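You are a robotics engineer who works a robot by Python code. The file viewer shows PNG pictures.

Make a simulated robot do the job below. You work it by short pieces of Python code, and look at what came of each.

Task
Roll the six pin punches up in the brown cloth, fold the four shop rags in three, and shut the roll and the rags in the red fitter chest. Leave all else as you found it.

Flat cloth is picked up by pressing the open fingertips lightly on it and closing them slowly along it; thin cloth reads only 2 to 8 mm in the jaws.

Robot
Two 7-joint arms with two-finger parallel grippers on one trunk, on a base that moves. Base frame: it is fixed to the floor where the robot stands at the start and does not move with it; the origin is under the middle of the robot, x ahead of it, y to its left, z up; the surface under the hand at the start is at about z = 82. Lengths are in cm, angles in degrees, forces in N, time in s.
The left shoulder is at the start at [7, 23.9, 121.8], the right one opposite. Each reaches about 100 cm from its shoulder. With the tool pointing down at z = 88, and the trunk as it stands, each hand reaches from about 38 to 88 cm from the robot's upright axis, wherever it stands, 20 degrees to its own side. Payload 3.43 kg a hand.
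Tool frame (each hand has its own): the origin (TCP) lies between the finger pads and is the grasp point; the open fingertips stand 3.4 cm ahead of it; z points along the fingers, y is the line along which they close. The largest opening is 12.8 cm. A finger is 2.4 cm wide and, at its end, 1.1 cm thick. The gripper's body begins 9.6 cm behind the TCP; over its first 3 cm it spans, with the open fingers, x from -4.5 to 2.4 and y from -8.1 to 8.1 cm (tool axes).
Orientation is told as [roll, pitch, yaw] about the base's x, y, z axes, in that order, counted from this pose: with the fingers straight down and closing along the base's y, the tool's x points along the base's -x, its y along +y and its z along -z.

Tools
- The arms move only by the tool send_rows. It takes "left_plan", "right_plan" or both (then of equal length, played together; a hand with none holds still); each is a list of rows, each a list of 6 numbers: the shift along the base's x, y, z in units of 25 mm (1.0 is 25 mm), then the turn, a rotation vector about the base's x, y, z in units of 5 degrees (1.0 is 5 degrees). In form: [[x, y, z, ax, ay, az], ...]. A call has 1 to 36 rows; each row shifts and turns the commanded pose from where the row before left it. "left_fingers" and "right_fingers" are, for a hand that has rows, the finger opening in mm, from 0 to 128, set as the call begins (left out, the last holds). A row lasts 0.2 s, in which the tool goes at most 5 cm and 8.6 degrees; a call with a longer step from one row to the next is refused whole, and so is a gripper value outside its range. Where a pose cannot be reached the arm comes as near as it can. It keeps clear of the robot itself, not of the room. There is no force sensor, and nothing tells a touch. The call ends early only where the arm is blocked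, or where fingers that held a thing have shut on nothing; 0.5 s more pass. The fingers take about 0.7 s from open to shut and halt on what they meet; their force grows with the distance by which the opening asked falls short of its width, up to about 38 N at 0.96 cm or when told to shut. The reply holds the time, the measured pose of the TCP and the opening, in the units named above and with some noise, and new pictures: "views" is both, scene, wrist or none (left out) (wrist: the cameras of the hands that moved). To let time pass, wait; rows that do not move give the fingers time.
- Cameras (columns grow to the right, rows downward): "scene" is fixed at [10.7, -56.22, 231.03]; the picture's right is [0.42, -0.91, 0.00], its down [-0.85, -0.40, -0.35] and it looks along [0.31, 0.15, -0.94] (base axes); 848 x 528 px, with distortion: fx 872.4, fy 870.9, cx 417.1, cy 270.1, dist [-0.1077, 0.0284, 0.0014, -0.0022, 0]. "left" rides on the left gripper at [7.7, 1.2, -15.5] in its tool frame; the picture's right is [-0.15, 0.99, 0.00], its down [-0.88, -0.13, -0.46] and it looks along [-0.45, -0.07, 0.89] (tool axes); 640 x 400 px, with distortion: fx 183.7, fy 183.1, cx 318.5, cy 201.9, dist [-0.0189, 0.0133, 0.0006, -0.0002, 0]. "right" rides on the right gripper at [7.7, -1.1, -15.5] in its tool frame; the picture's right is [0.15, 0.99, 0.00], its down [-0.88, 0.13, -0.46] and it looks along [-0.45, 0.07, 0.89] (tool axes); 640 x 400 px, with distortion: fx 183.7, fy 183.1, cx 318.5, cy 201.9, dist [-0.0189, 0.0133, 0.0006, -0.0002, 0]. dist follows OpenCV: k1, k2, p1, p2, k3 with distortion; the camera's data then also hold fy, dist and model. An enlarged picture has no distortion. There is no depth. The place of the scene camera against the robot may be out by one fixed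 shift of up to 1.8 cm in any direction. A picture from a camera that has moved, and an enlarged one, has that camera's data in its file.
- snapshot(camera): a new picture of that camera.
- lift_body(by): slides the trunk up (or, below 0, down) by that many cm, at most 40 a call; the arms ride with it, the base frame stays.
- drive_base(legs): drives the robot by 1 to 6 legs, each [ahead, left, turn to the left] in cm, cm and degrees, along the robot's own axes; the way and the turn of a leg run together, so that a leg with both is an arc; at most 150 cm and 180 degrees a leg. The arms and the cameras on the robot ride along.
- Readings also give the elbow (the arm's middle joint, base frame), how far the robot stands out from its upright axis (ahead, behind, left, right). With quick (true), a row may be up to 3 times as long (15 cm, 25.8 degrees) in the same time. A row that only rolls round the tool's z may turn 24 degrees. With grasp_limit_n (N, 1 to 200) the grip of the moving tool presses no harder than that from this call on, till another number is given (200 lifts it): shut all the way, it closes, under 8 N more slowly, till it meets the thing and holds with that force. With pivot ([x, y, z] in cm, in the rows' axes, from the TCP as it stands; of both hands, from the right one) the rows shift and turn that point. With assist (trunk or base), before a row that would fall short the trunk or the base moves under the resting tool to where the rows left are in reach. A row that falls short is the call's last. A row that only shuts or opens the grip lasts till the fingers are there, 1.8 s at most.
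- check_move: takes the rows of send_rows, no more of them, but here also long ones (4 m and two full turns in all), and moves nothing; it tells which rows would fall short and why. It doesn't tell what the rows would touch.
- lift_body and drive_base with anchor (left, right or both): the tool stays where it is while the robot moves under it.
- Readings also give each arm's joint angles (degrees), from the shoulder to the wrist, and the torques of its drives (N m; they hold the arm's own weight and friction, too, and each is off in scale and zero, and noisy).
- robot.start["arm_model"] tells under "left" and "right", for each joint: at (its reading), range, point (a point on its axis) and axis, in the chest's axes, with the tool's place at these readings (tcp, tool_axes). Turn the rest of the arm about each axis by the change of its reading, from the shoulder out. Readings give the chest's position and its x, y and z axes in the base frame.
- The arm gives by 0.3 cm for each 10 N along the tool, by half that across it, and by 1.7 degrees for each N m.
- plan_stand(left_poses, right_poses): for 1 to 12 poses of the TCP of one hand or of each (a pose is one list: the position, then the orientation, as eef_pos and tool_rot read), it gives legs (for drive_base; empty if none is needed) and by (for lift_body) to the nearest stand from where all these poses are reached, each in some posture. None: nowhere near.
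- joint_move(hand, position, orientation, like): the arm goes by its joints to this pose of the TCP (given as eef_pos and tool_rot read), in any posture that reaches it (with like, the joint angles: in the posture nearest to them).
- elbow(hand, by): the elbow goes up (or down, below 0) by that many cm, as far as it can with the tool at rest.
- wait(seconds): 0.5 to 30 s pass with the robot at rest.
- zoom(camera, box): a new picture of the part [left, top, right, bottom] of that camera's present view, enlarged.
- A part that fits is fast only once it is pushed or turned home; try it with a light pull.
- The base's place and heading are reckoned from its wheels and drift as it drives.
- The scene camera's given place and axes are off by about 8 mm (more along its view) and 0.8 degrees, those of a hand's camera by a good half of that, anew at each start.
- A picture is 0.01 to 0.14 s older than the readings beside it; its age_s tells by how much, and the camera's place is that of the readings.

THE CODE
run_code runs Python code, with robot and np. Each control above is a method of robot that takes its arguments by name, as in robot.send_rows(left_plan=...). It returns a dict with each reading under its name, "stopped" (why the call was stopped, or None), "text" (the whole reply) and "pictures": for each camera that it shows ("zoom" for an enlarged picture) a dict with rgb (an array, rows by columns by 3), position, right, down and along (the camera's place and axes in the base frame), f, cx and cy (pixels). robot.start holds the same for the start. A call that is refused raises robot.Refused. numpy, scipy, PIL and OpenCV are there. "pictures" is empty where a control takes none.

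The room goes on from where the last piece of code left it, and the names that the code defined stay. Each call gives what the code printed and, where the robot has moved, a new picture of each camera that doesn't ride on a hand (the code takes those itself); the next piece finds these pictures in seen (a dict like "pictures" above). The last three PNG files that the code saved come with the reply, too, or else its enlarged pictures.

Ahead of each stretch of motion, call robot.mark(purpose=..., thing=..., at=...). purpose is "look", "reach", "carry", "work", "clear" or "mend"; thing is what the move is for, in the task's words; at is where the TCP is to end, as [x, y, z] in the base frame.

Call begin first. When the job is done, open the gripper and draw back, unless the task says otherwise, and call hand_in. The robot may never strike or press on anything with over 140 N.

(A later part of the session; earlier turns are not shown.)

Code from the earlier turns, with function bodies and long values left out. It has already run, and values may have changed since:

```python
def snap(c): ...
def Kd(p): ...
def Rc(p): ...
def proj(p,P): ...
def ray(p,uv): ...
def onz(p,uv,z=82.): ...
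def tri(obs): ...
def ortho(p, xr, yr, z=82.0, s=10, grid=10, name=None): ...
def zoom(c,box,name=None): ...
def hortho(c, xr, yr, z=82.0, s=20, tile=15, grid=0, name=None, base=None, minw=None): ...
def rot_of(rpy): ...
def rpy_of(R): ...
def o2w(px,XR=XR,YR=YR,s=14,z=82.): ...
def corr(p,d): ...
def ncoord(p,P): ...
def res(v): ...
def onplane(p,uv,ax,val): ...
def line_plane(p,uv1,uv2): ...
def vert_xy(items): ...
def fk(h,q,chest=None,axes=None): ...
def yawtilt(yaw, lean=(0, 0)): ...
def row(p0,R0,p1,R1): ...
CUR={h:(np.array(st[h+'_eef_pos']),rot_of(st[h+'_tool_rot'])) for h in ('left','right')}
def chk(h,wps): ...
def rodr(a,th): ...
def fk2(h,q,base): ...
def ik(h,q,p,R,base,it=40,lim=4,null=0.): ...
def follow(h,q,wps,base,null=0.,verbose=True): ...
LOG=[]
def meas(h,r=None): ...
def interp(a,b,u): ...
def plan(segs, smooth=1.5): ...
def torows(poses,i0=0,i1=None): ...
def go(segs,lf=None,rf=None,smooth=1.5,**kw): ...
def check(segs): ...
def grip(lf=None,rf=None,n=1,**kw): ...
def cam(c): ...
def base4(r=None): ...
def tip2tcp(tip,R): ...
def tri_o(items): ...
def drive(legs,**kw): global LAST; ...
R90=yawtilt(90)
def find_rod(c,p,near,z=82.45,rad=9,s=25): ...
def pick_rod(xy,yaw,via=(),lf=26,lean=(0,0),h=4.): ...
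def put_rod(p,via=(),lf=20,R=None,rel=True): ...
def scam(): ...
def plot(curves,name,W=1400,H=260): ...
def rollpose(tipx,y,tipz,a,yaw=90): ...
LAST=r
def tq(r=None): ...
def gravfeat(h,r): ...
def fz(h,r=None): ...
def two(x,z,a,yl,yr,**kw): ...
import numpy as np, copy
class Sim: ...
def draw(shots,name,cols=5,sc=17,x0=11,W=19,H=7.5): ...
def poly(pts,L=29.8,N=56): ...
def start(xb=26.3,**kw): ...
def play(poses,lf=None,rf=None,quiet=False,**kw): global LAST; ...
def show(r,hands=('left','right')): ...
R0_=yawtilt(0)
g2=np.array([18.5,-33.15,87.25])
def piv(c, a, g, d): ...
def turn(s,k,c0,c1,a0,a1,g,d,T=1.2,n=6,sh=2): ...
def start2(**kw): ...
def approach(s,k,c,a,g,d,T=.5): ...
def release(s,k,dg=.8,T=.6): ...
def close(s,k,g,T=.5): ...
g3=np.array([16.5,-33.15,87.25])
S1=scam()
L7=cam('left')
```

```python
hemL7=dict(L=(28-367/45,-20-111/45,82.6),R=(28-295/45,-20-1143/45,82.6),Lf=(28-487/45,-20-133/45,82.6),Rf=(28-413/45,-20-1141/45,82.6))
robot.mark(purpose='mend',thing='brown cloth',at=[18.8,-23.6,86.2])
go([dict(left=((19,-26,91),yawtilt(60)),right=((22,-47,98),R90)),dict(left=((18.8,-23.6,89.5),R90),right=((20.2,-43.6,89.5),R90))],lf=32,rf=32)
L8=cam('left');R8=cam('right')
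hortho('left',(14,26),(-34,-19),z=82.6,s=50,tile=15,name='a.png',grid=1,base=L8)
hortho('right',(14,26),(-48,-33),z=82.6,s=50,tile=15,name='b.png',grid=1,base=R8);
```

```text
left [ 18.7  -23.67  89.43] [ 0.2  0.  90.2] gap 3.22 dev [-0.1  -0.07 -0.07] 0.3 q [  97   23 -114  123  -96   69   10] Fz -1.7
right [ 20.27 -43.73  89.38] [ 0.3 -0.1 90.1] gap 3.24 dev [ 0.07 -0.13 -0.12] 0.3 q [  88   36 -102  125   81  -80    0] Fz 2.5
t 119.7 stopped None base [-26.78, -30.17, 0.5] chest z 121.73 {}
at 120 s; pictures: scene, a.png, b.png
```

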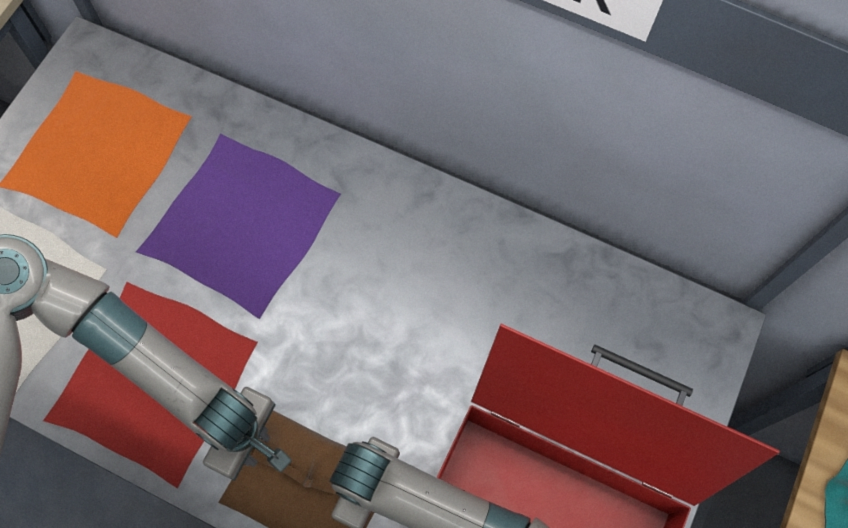

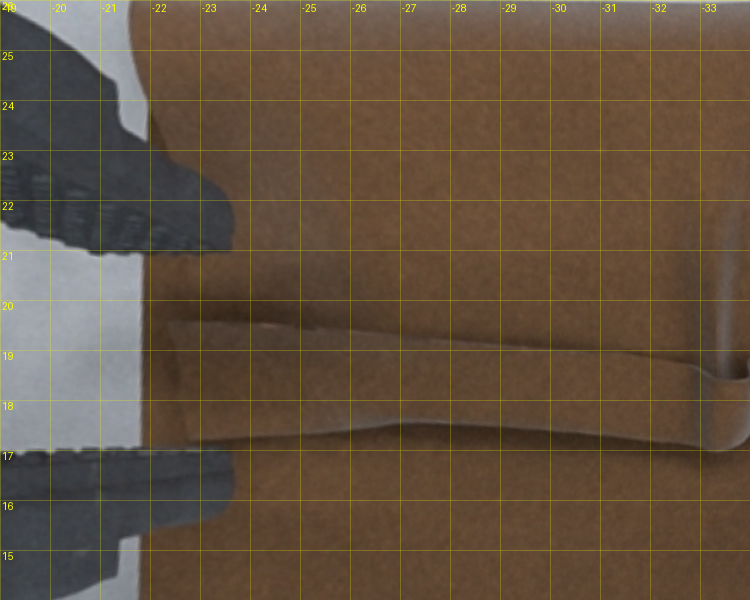

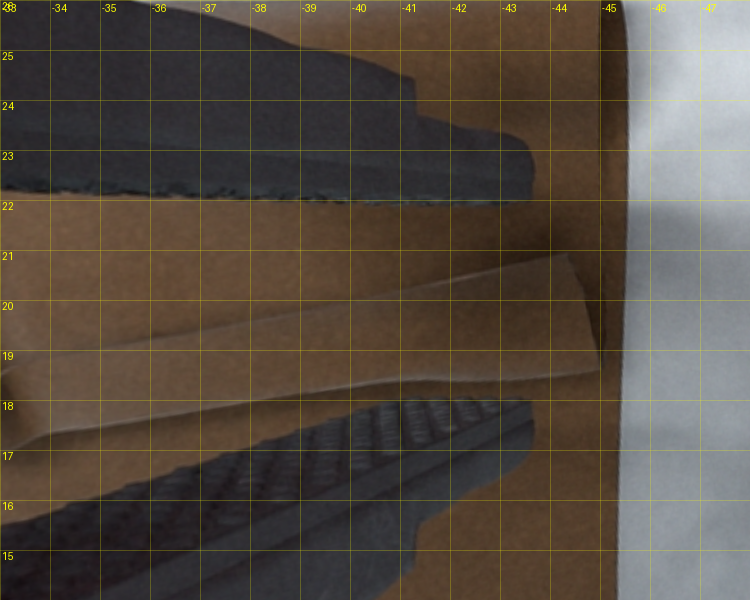

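```python
def op(px,x1,y1,s,z): return (x1-px[1]/s,y1-px[0]/s,z)
print('L edge',tri_o([(L7,hemL7['L']),(L8,op((166,320),26,-19,50,82.6))]))
print('L fold',tri_o([(L7,hemL7['Lf']),(L8,op((189,441),26,-19,50,82.6))]))
print('R edge',tri_o([(L7,hemL7['R']),(R8,op((567,253),26,-33,50,82.6))]))
print('R fold',tri_o([(L7,hemL7['Rf']),(R8,op((601,369),26,-33,50,82.6))]))
print('mid pleat edge',tri_o([(L7,op((620,408),28,-20,45,82.6)),(L8,op((727,380),26,-19,50,82.6))]))
print('mid pleat fold',tri_o([(L7,op((608,483),28,-20,45,82.6)),(L8,op((722,450),26,-19,50,82.6))]))
zoom('right',[270,130,390,215],'a.png');zoom('left',[200,0,480,215],'b.png');
```

```text
L edge (array([ 19.52, -22.77,  83.54]), [array([ 0.6, -0. ]), array([-0.1, -0.5])])
L fold (array([ 17.18, -22.87,  82.61]), [array([ 0.7, -0.1]), array([-0.1, -0.6])])
R edge (array([ 20.96, -44.73,  83.78]), [array([0.1, 0.1]), array([ 0.1, -0. ])])
R fold (array([ 18.68, -45.13,  83.  ]), [array([-0.1, -0.1]), array([-0.1,  0. ])])
mid pleat edge (array([ 18.36, -33.51,  84.33]), [array([ 1.1, -0.3]), array([-0.4, -1.7])])
mid pleat fold (array([ 17.03, -33.4 ,  83.49]), [array([ 0.4, -0.1]), array([-0.2, -0.6])])
at 120 s; pictures: a.png, b.png
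```

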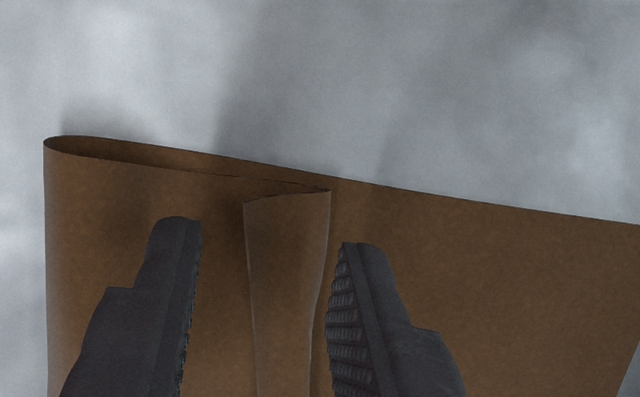

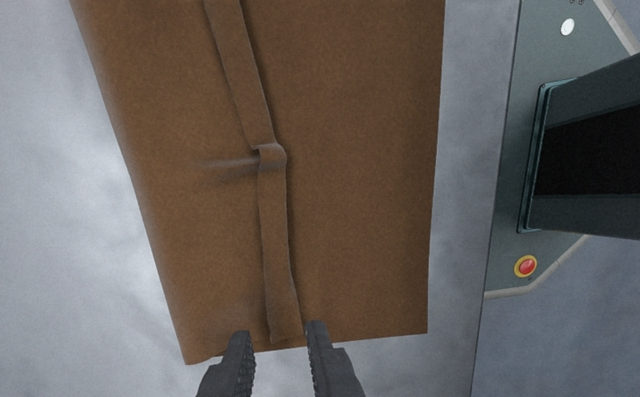

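```python
gl=np.array([17.25,-23.55,86.35]); gr=np.array([18.45,-43.6,86.62])
robot.mark(purpose='mend',thing='brown cloth',at=[float(x) for x in gl])
r=go([dict(left=(gl+[0,0,2.2],R90),right=(gr+[0,0,2.2],R90),v=1.),dict(left=(gl,R90),right=(gr,R90),v=1.)],lf=62,rf=64,quiet=True)
r=grip(lf=0,rf=0,grasp_limit_n=7)
zoom('right',[270,130,390,215],'a.png');zoom('left',[200,0,480,215],'b.png');zoom('left',[260,130,380,215],'c.png');
```

```text
left [ 17.14 -23.56  86.3 ] [ 0.2  0.  90.2] gap 0.2 dev [-0.11 -0.01 -0.05] 0.3 q [  94   22 -115  124 -101   68   14] Fz -0.4
right [ 18.47 -43.66  86.58] [ 0.   0.1 90.1] gap 0.2 dev [ 0.02 -0.06 -0.04] 0.1 q [  84   36 -104  127   76  -79    3] Fz 0.9
t 126.2 stopped None base [-26.78, -30.17, 0.5] chest z 121.73 {}
at 126 s; pictures: scene, a.png, b.png, c.png
```

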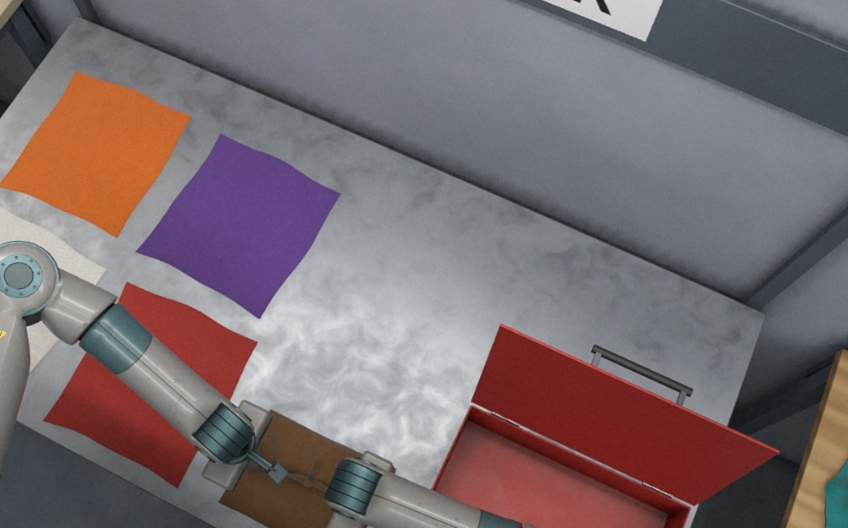

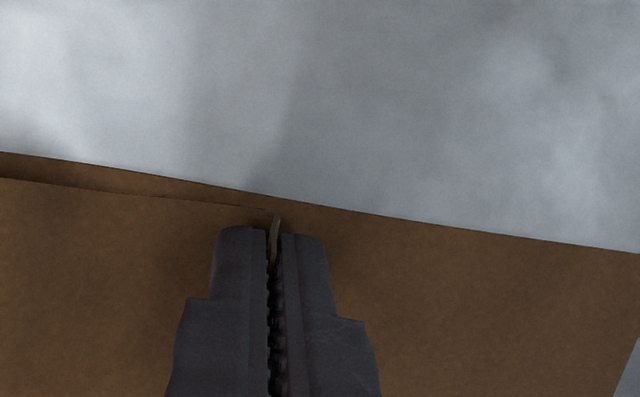

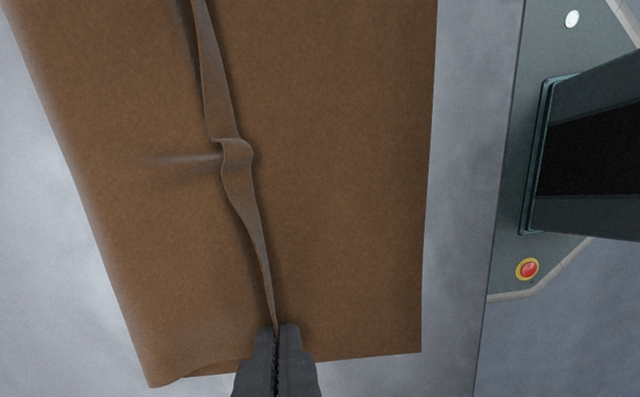

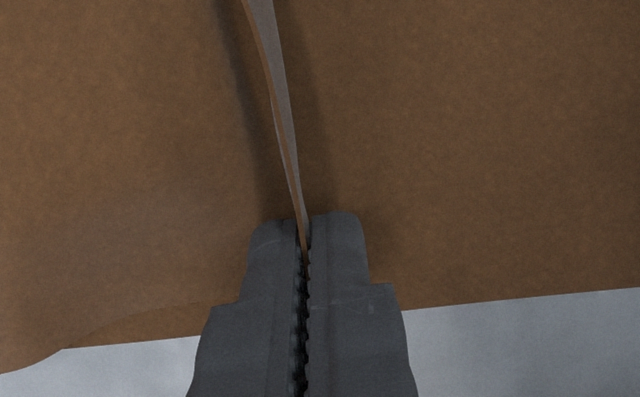

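```python
def lift(by,**kw):
    global LAST
    r=robot.lift_body(by=by,**kw); LAST=r; LOG.append({k:v for k,v in r.items() if k!='pictures'})
    for h in CUR: CUR[h]=meas(h)
    show(r); return r
yl,yr=-22.9,-44.4
segs=[two(16.9,83.9,22,-23.1,-44.1,v=.7,w=5),two(16.6,84.1,48,yl,yr,v=.6,w=5)]
robot.mark(purpose='mend',thing='brown cloth',at=[float(x) for x in segs[-1]['left'][0]])
lift(10,anchor='both')
check(segs);
```

```text
left [ 17.17 -23.56  86.16] [ 0.2 -0.1 90.2] gap 0.2 dev [0. 0. 0.] 0.0 q [  84   20 -121  117 -112   64   14] Fz -0.1
right [ 18.48 -43.65  86.47] [ 0.1  0.  90.1] gap 0.2 dev [0. 0. 0.] 0.0 q [  76   34 -109  120   65  -73    2] Fz 3.1
t 128.2 stopped None base [-26.78, -30.17, 0.5] chest z 131.58 {}
every row is in reach
at 128 s; pictures: scene
```

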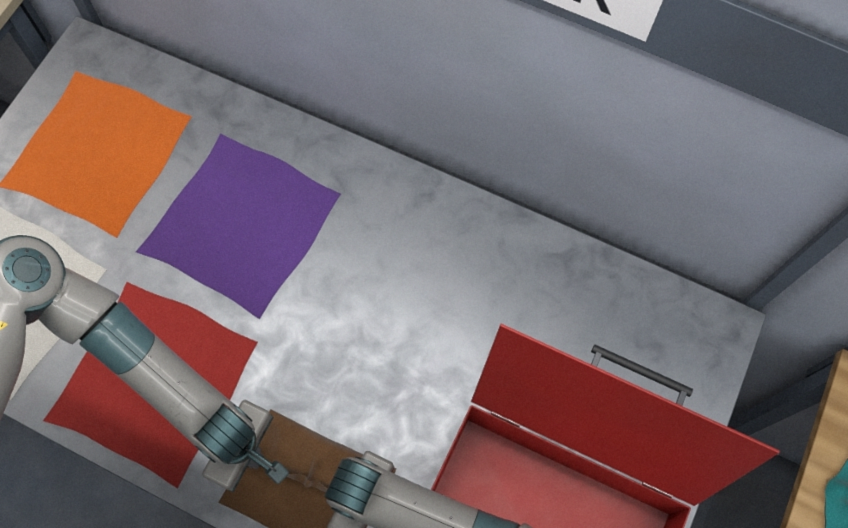

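```python
r=go(segs,lf=0,rf=0,grasp_limit_n=15)
zoom('right',[260,130,400,225],'a.png');zoom('left',[180,0,500,215],'b.png');S1=scam()
hortho('scene',(8,30),(-48,-18),z=83.5,s=30,tile=17,name='c.png',grid=2,base=S1);
```

```text
left [ 14.06 -22.97  86.52] [-48.2  -0.1  89.8] gap 0.2 dev [-0.01 -0.07  0.14] 0.3 q [  77    0 -147  133 -164  108   65] Fz -0.4
right [ 14.1  -44.44  86.42] [-47.9  -0.1  90. ] gap 0.2 dev [ 0.03 -0.04  0.04] 0.1 q [  57   31 -124  138  -10 -106   26] Fz 2.9
t 131.4 stopped None base [-26.78, -30.17, 0.5] chest z 131.76 {}
at 131 s; pictures: scene, a.png, b.png, c.png
```

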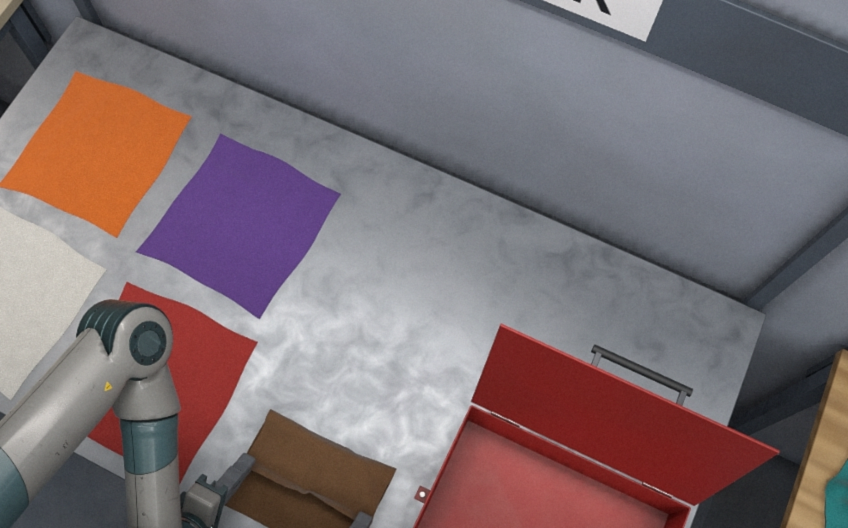

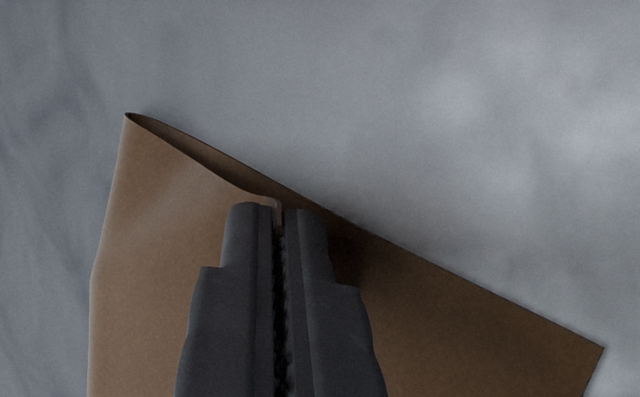

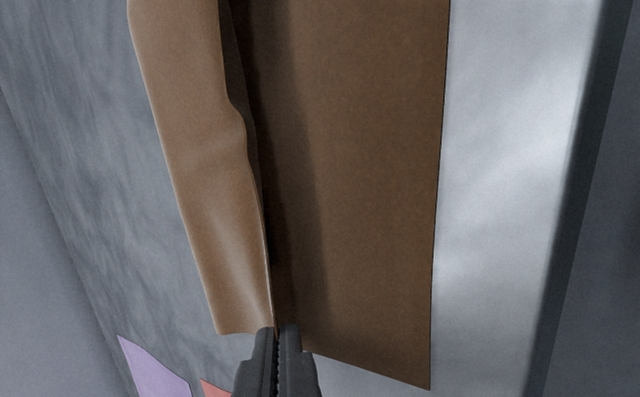

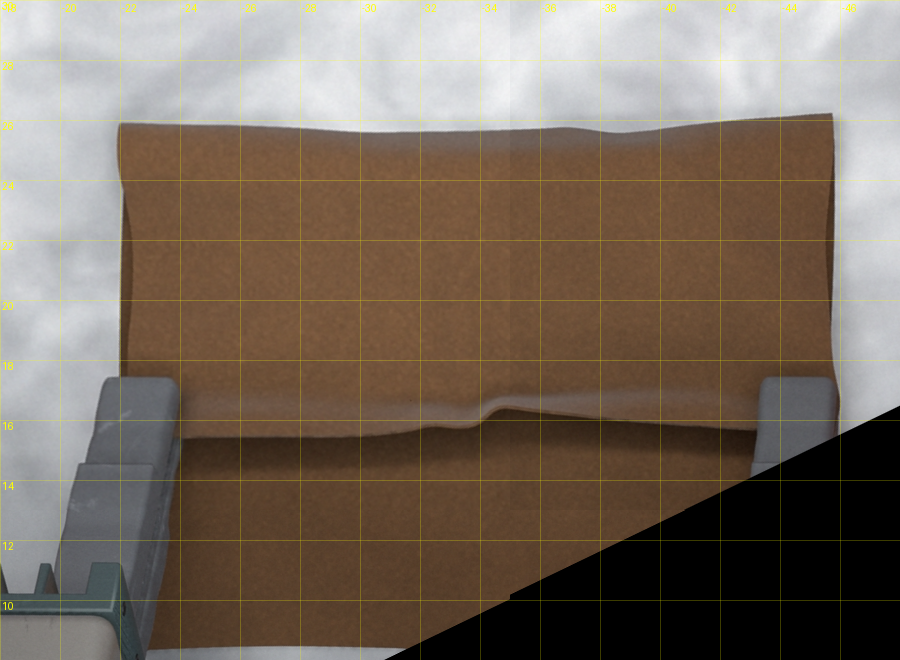

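```python
yl,yr=-22.75,-44.55
segs=[two(17.2,84.6,48,yl,yr,v=.5),two(19.7,84.5,48,yl,yr,v=.7)]
robot.mark(purpose='work',thing='brown cloth',at=[float(x) for x in segs[-1]['left'][0]])
r=go(segs,lf=0,rf=0)
zoom('right',[260,130,400,225],'a.png');L9=cam('left');zoom('left',[180,0,500,215],'b.png');S1=scam()
hortho('scene',(8,30),(-48,-18),z=83.5,s=30,tile=17,name='c.png',grid=2,base=S1);
```

```text
left [ 17.14 -22.86  86.93] [-48.2  -0.2  89.8] gap 0.2 dev [-0.03 -0.11  0.15] 0.3 q [  81    1 -146  131 -164  102   63] Fz -1.6
right [ 17.17 -44.61  86.81] [-48.   -0.2  90. ] gap 0.2 dev [-0.   -0.06  0.03] 0.2 q [  57   34 -118  136   -8 -101   22] Fz 1.9
t 133.3 stopped None base [-26.78, -30.17, 0.5] chest z 131.75 {}
at 134 s; pictures: scene, a.png, b.png, c.png
```

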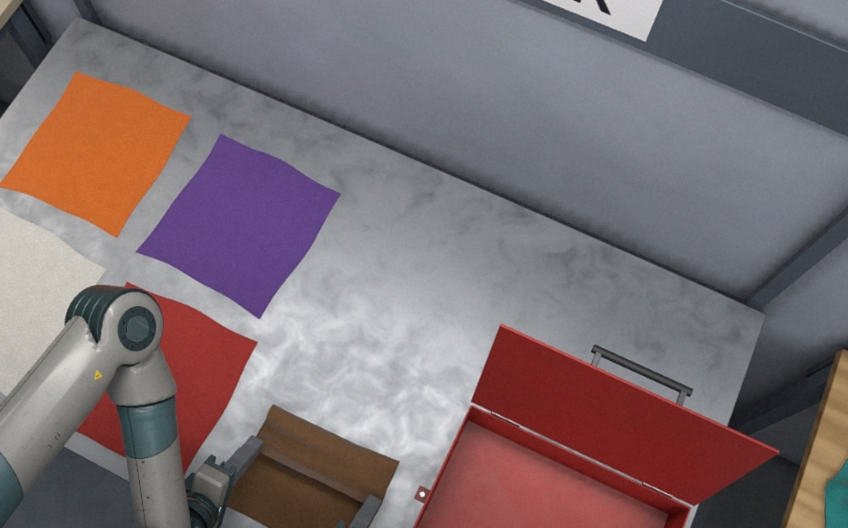

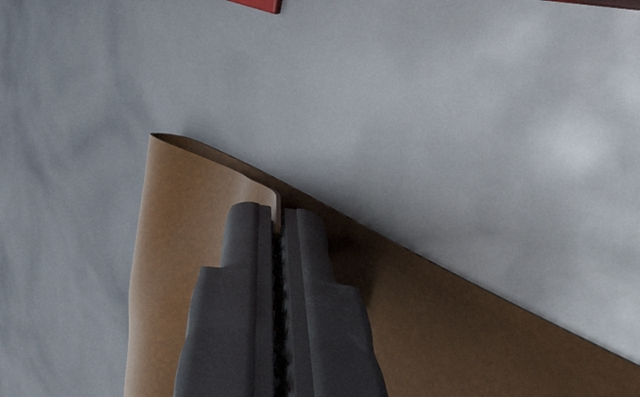

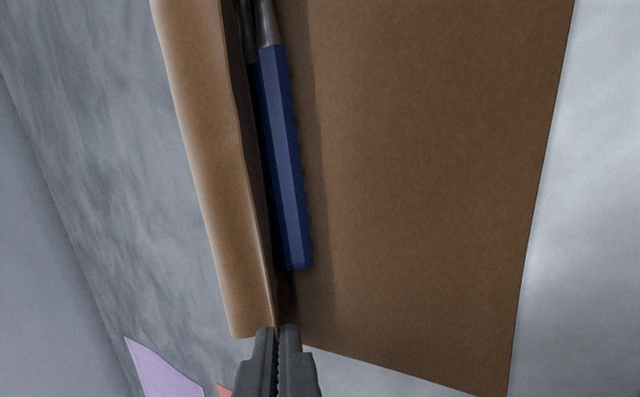

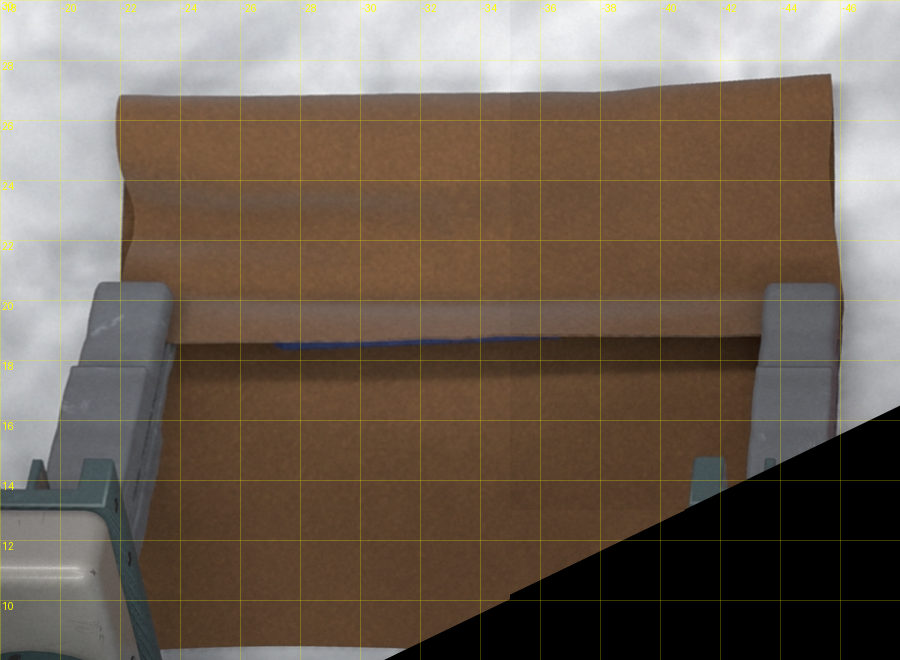

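```python
robot.mark(purpose='work',thing='brown cloth',at=[16.6,yl,86.2])
r=go([two(19.1,83.9,48,yl,yr,v=.6)],lf=0,rf=0,quiet=True)
robot.mark(purpose='clear',thing='brown cloth',at=[14,-15,92])
grip(lf=14,rf=14,quiet=True)
r=go([two(16.6,83.7,46,yl,yr,v=.8),two(15.8,86.5,35,yl,yr,v=1.8),dict(left=((15,-15,93),R90),right=((20,-39,93),R90))])
zoom('left',[160,0,480,215],'b.png');S1=scam();R9=cam('right')
hortho('right',(12,30),(-48,-24),z=83.5,s=40,tile=18,name='a.png',grid=1,base=R9);
hortho('scene',(8,30),(-48,-18),z=83.5,s=30,tile=17,name='c.png',grid=2,base=S1);
```

```text
left [ 14.95 -15.01  93.13] [-0.4  0.1 89.9] gap 1.39 dev [-0.05 -0.01  0.13] 0.4 q [  95   32 -126  131 -111   63   13] Fz -1.6
right [ 20.05 -38.96  93.12] [ 0.1  0.1 90.1] gap 1.39 dev [0.05 0.04 0.12] 0.2 q [ 72  30 -94 120  70 -87   1] Fz 1.9
t 138.2 stopped None base [-26.78, -30.18, 0.5] chest z 132.01 {}
at 138 s; pictures: scene, b.png, a.png, c.png
```

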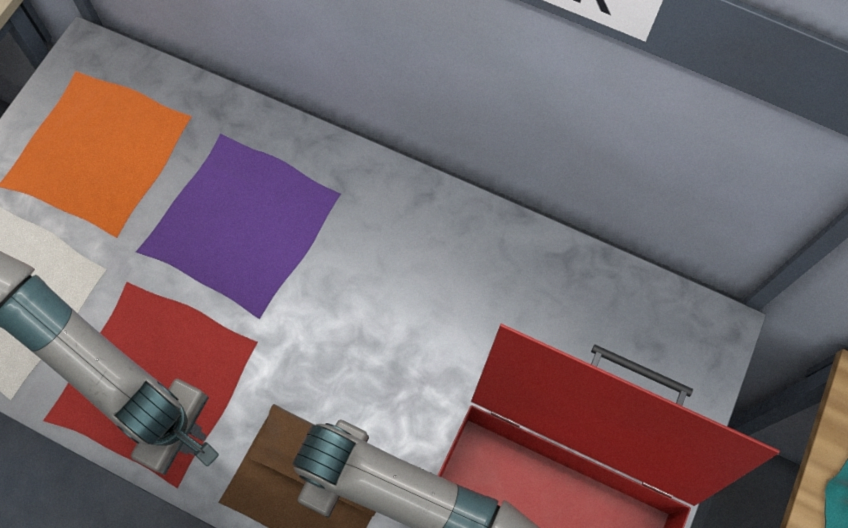

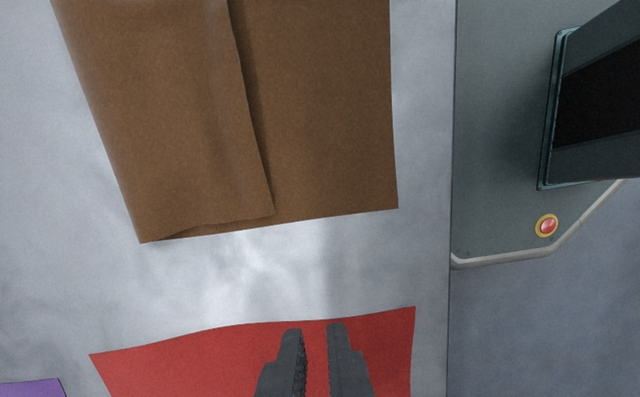

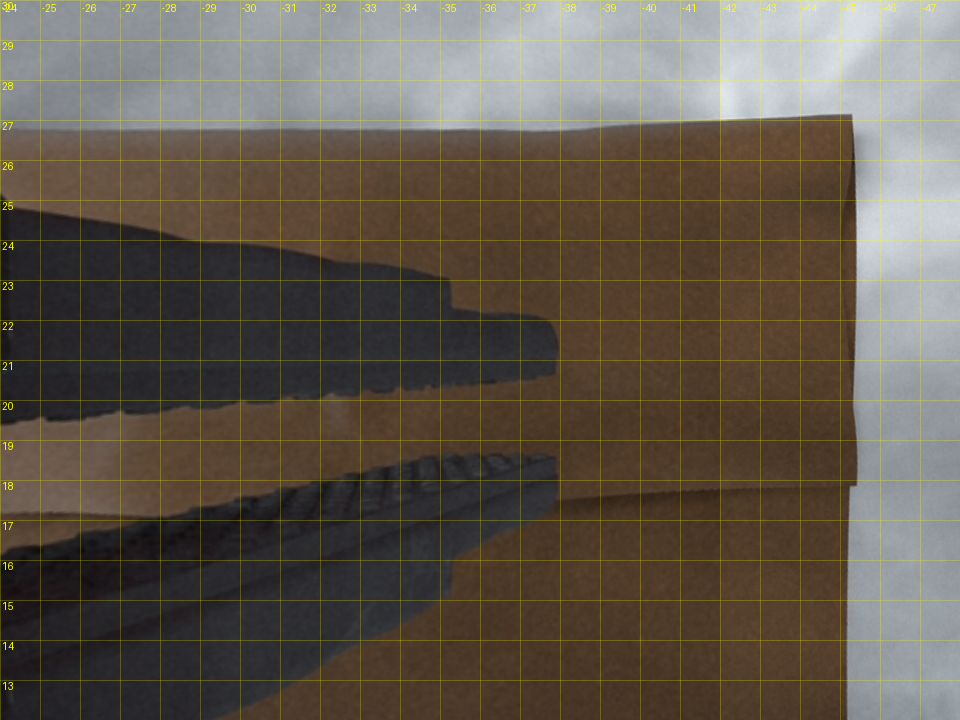

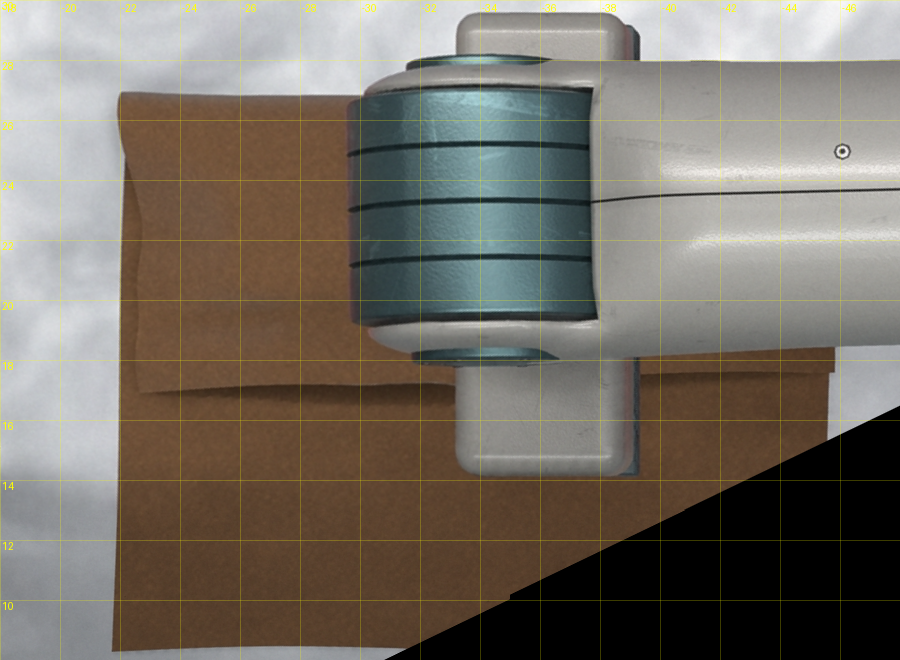

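```python
gq=np.array([22.75,-33.6,85.8])
robot.mark(purpose='reach',thing='roll',at=[float(x) for x in gq])
r=go([dict(right=(gq+[0,0,3.],R90),v=3),dict(right=(gq+[-.1,0,1.2],R90),v=1.2),dict(right=(gq,R90),v=.7)],rf=94,grasp_limit_n=20)
zoom('right',[220,90,420,215],'a.png');zoom('left',[180,0,420,150],'b.png');
```

```text
right [ 22.78 -33.58  85.9 ] [ 0.3  0.1 90. ] gap 9.34 dev [0.03 0.02 0.1 ] 0.3 q [ 67  21 -96 106  65 -82  -3] Fz 2.6
t 140.8 stopped None base [-26.78, -30.17, 0.5] chest z 132.01 {}
at 141 s; pictures: scene, a.png, b.png
```

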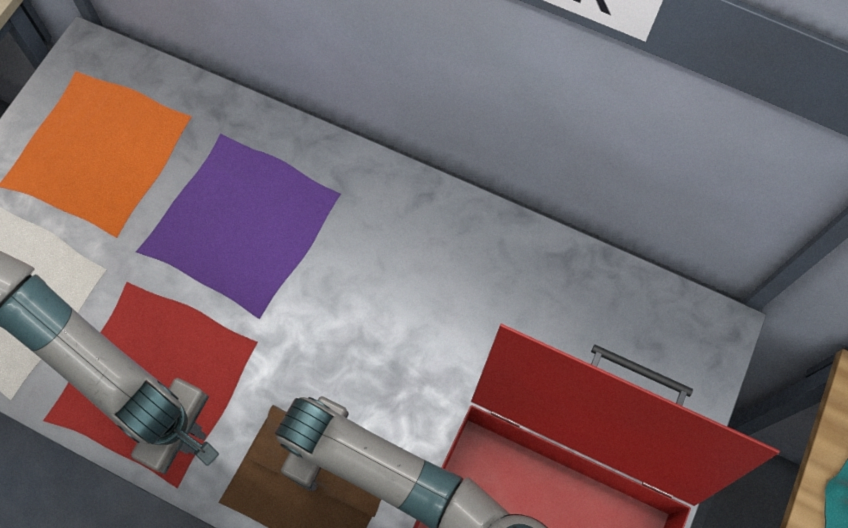

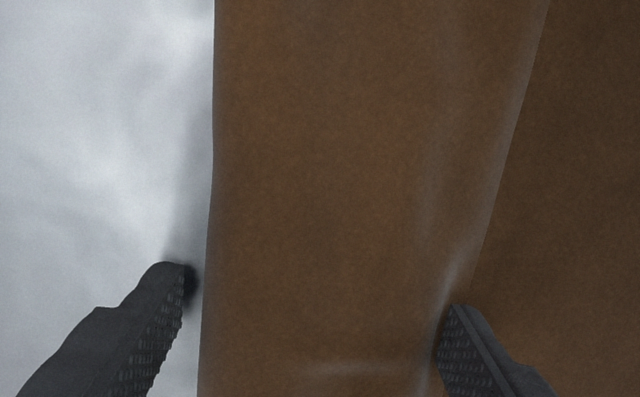

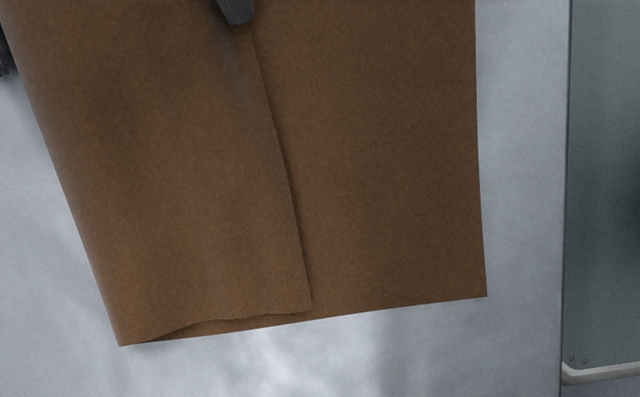

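```python
gq2=np.array([24.2,-33.6,85.75])
robot.mark(purpose='work',thing='roll',at=[float(x) for x in gq2])
r=go([dict(right=(gq2,R90),n=9)],rf=62,grasp_limit_n=7,smooth=1)
zoom('right',[220,90,420,215],'a.png');zoom('left',[180,0,420,150],'b.png');zoom('right',[200,0,440,150],'c.png');
```

```text
right [ 24.18 -33.68  85.78] [ 0.2 -0.2 90. ] gap 7.15 dev [-0.02 -0.08  0.03] 0.3 q [ 67  21 -96 103  66 -82  -5] Fz 1.2
t 144.1 stopped None base [-26.78, -30.17, 0.5] chest z 132.01 {}
at 144 s; pictures: scene, a.png, b.png, c.png
```

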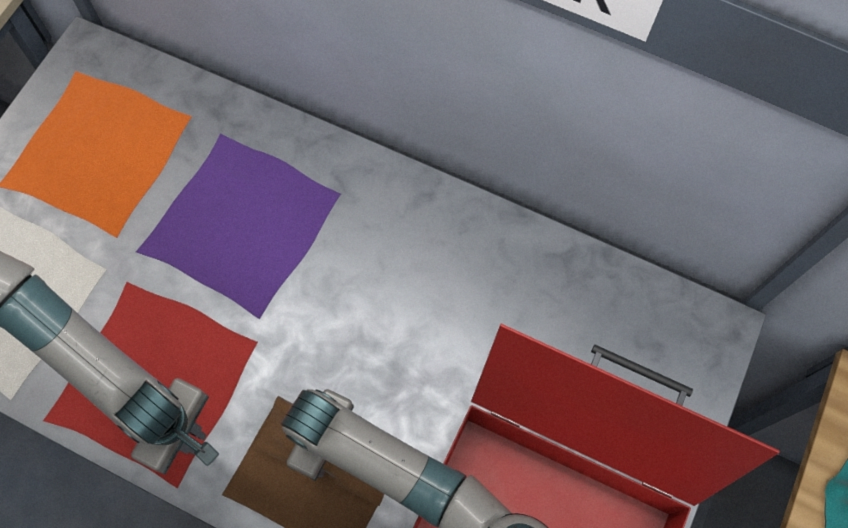

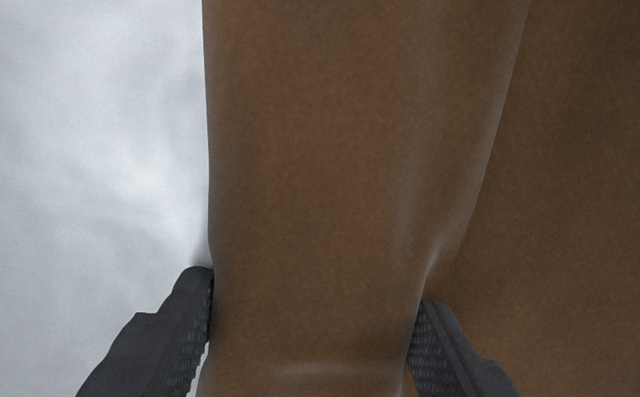

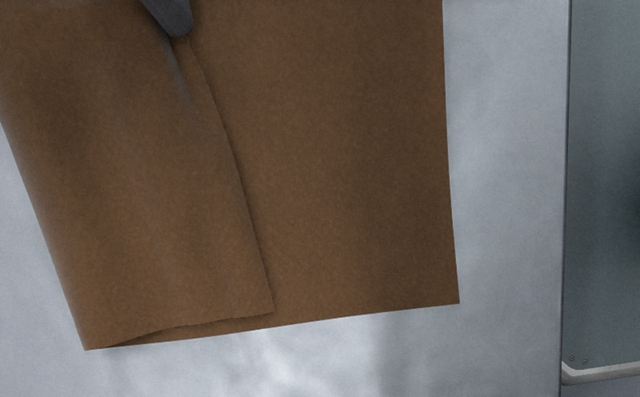

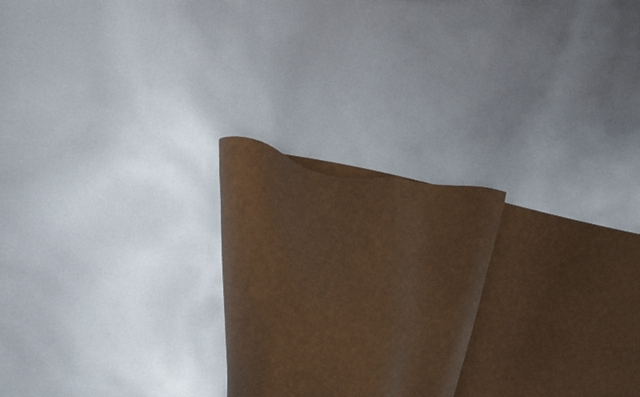

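```python
robot.mark(purpose='work',thing='roll',at=[float(x) for x in gq2])
r=go([dict(right=(gq2+[.4,0,0],R90),n=4)],rf=54,grasp_limit_n=25,smooth=1)
zoom('right',[220,90,420,215],'a.png');zoom('left',[180,0,420,150],'b.png');
```

```text
right [ 24.59 -33.67  85.83] [ 0.4 -0.1 90. ] gap 7.06 dev [-0.01 -0.07  0.08] 0.4 q [ 67  21 -96 102  66 -82  -6] Fz 2.0
t 145.8 stopped None base [-26.78, -30.17, 0.5] chest z 132.01 {}
at 146 s; pictures: scene, a.png, b.png
```

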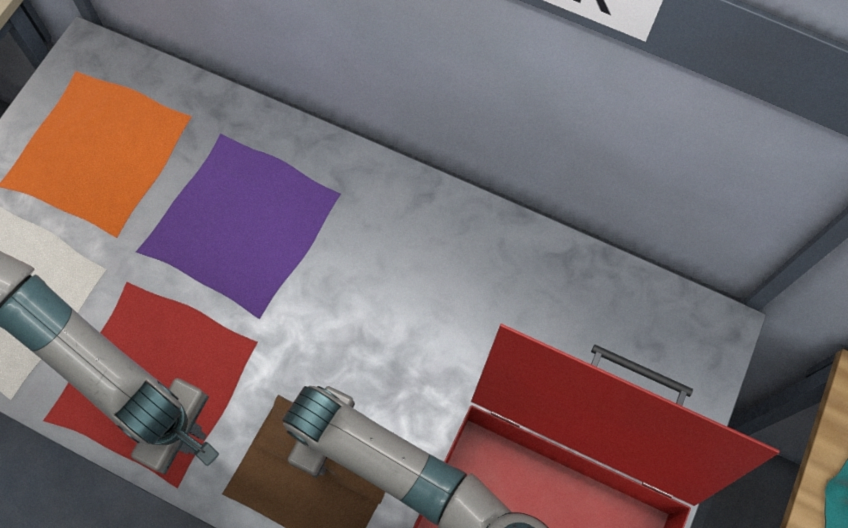

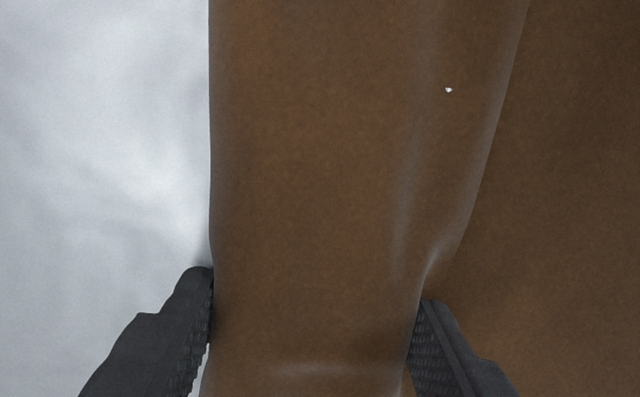

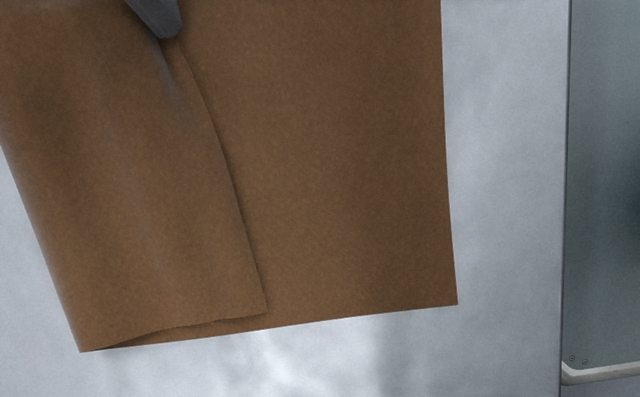

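```python
w=rollpose(24.6,-33.6,82.35+.43,7)
robot.mark(purpose='work',thing='roll',at=[float(x) for x in w[0]])
r=go([dict(right=w,n=4)],rf=44,grasp_limit_n=9,smooth=1)
zoom('right',[220,90,420,215],'a.png');zoom('left',[180,0,420,150],'b.png');
```

```text
right [ 24.2  -33.65  86.21] [-6.5  0.2 90. ] gap 7.06 dev [ 0.01 -0.05  0.06] 0.5 q [ 67  22 -97 108  58 -83   1] Fz 0.8
t 147.5 stopped None base [-26.78, -30.17, 0.5] chest z 132.0 {}
at 147 s; pictures: scene, a.png, b.png
```

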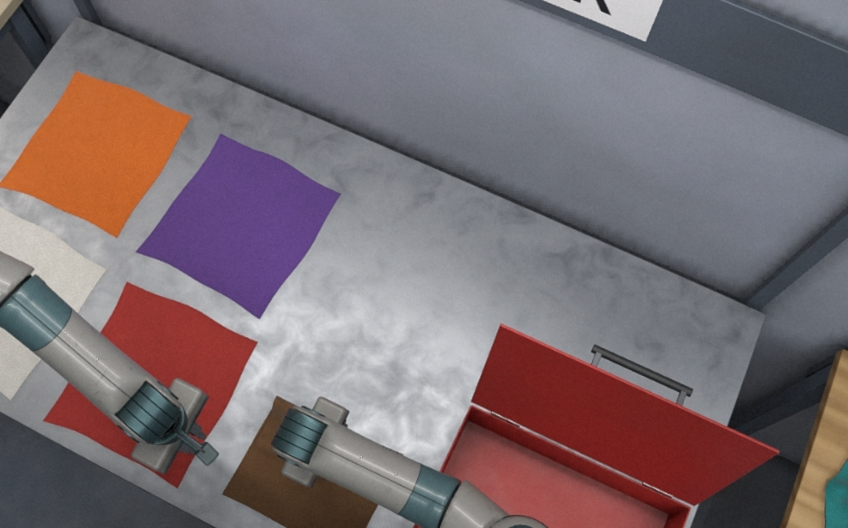

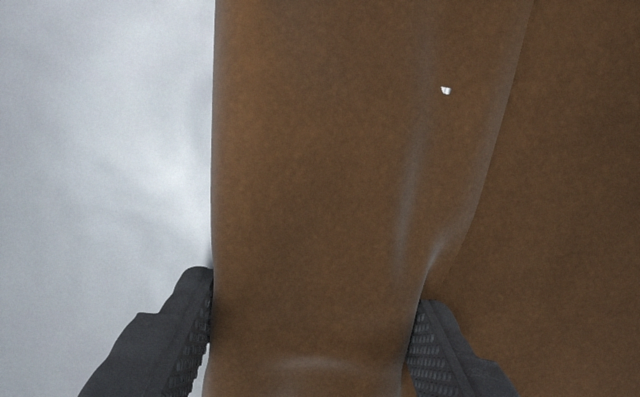

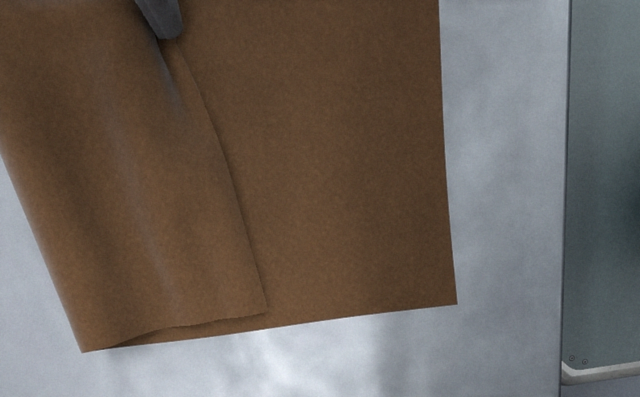

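```python
w=rollpose(24.6,-33.6,82.3+.6,10)
r=go([dict(right=w,n=4)],rf=42,grasp_limit_n=3,smooth=1)
zoom('right',[220,90,420,215],'a.png');zoom('left',[180,0,420,150],'b.png');
```

```text
right [ 24.03 -33.64  86.3 ] [-9.7  0.  90. ] gap 7.0 dev [ 0.02 -0.04  0.05] 0.3 q [ 67  22 -98 110  54 -83   3] Fz 1.7
t 148.9 stopped None base [-26.78, -30.17, 0.5] chest z 132.01 {}
at 149 s; pictures: scene, a.png, b.png
```

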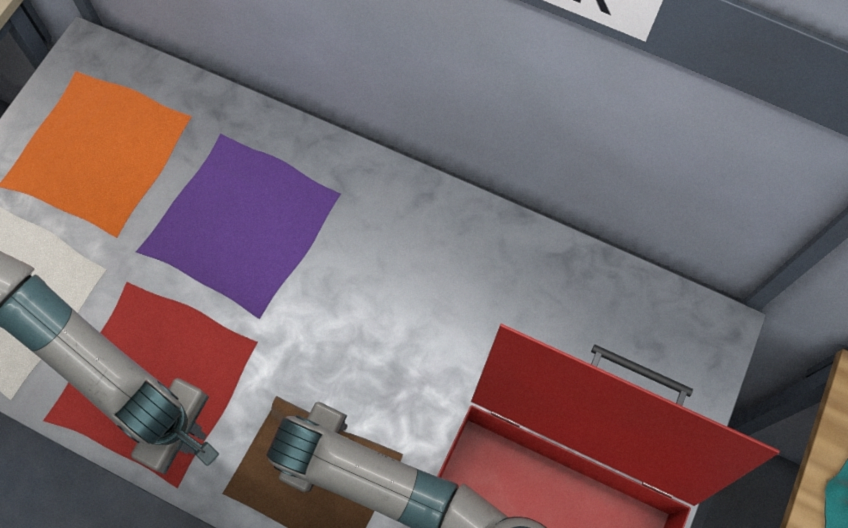

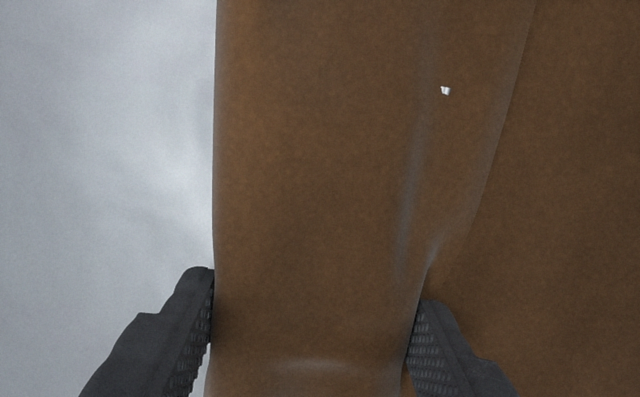

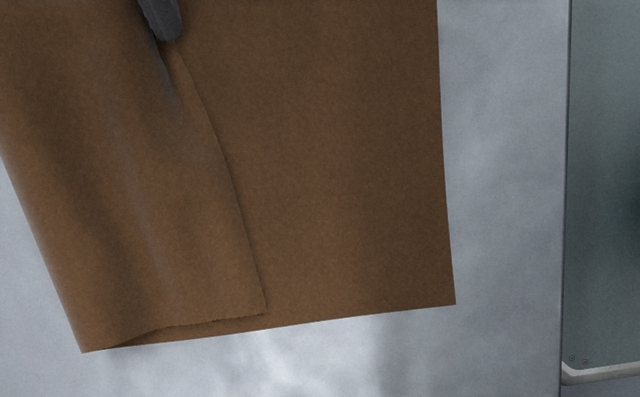

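```python
w=rollpose(24.55,-33.6,82.3+.9,15)
r=go([dict(right=w,n=5)],rf=42,grasp_limit_n=6,smooth=1)
zoom('right',[220,90,420,215],'a.png');zoom('left',[180,0,420,150],'b.png');zoom('right',[200,0,440,150],'c.png');
```

```text
right [ 23.69 -33.68  86.51] [-14.9  -0.1  90. ] gap 5.36 dev [ 0.02 -0.08  0.03] 0.1 q [  67   22 -100  114   48  -84    8] Fz 2.2
t 150.6 stopped None base [-26.78, -30.17, 0.5] chest z 131.74 {}
at 151 s; pictures: scene, a.png, b.png, c.png
```

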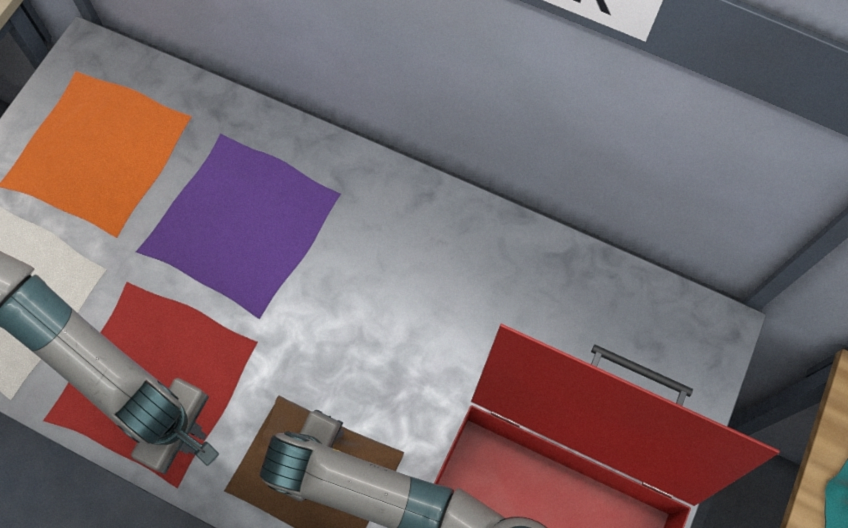

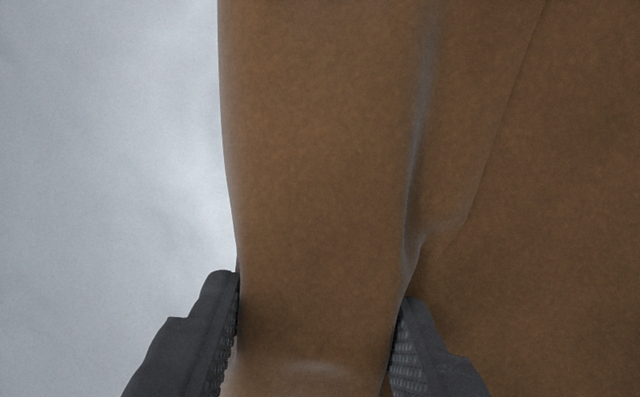

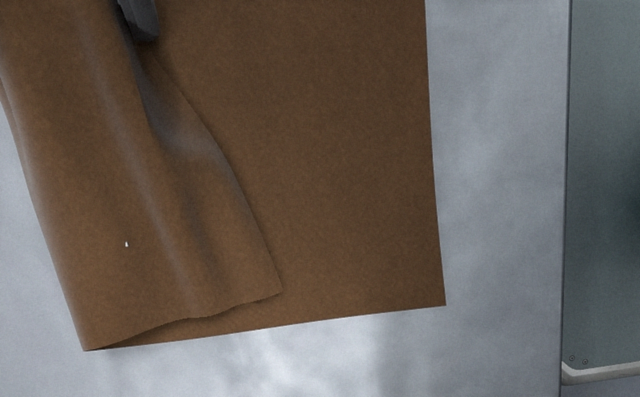

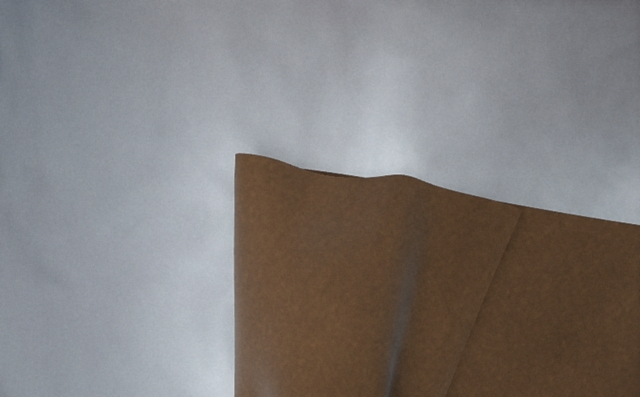

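```python
w=rollpose(24.75,-33.6,82.35+.25,6)
r=go([dict(right=w,n=6)],rf=42,grasp_limit_n=7,smooth=1)
zoom('right',[220,90,420,215],'a.png');zoom('left',[180,0,420,150],'b.png');zoom('right',[200,0,440,150],'c.png');
```

```text
right [ 23.77 -33.7   86.45] [-14.3   0.2  90. ] gap 4.19 dev [-0.62 -0.1   0.47] 8.3 q [  67   22 -100  114   48  -84    7] Fz 0.3
t 152.1 stopped stopped in row 1 (right hand): the held thing left the tool; the commanded pose is now the measured one base [-26.78, -30.17, 0.5] chest z 131.74 {'stopped in row 1 (right hand)': 'the held thing left the tool; the commanded pose is now the measured one'}
Traceback (most recent call last):
  File "code64", line 3, in <module>
    r=go([dict(right=w,n=6)],rf=42,grasp_limit_n=7,smooth=1)
  File "code10", line 56, in go
    def go(segs,lf=None,rf=None,smooth=1.5,**kw): return play(plan(segs,smooth),lf,rf,**kw)
                                                         ~~~~^^^^^^^^^^^^^^^^^^^^^^^^^^^^^^
  File "code39", line 17, in play
    raise RuntimeError('stopped: '+str(r['stopped']))
RuntimeError: stopped: stopped in row 1 (right hand): the held thing left the tool; the commanded pose is now the measured one
at 152 s; pictures: scene
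```

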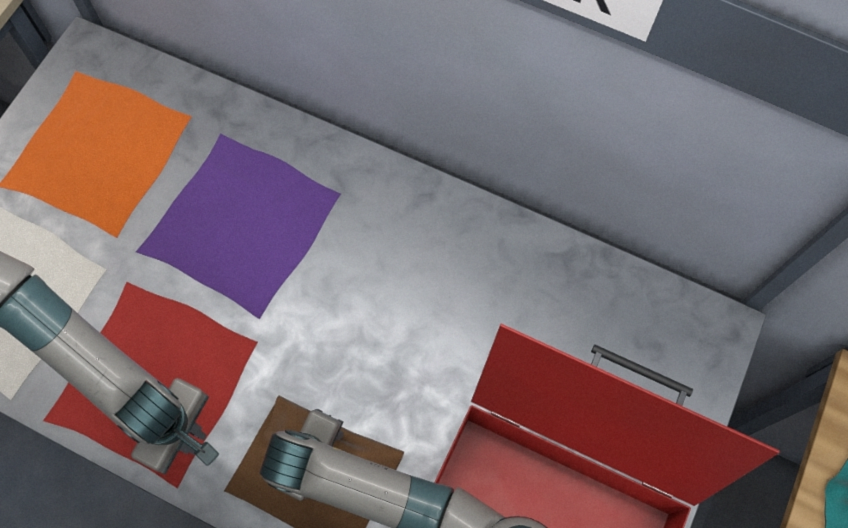

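```python
zoom('right',[220,60,440,215],'a.png');zoom('left',[180,0,400,137],'b.png');S1=scam()
hortho('scene',(8,32),(-48,-18),z=83.5,s=30,tile=17,name='c.png',grid=2,base=S1);
```

```text
at 152 s; pictures: a.png, b.png, c.png
```

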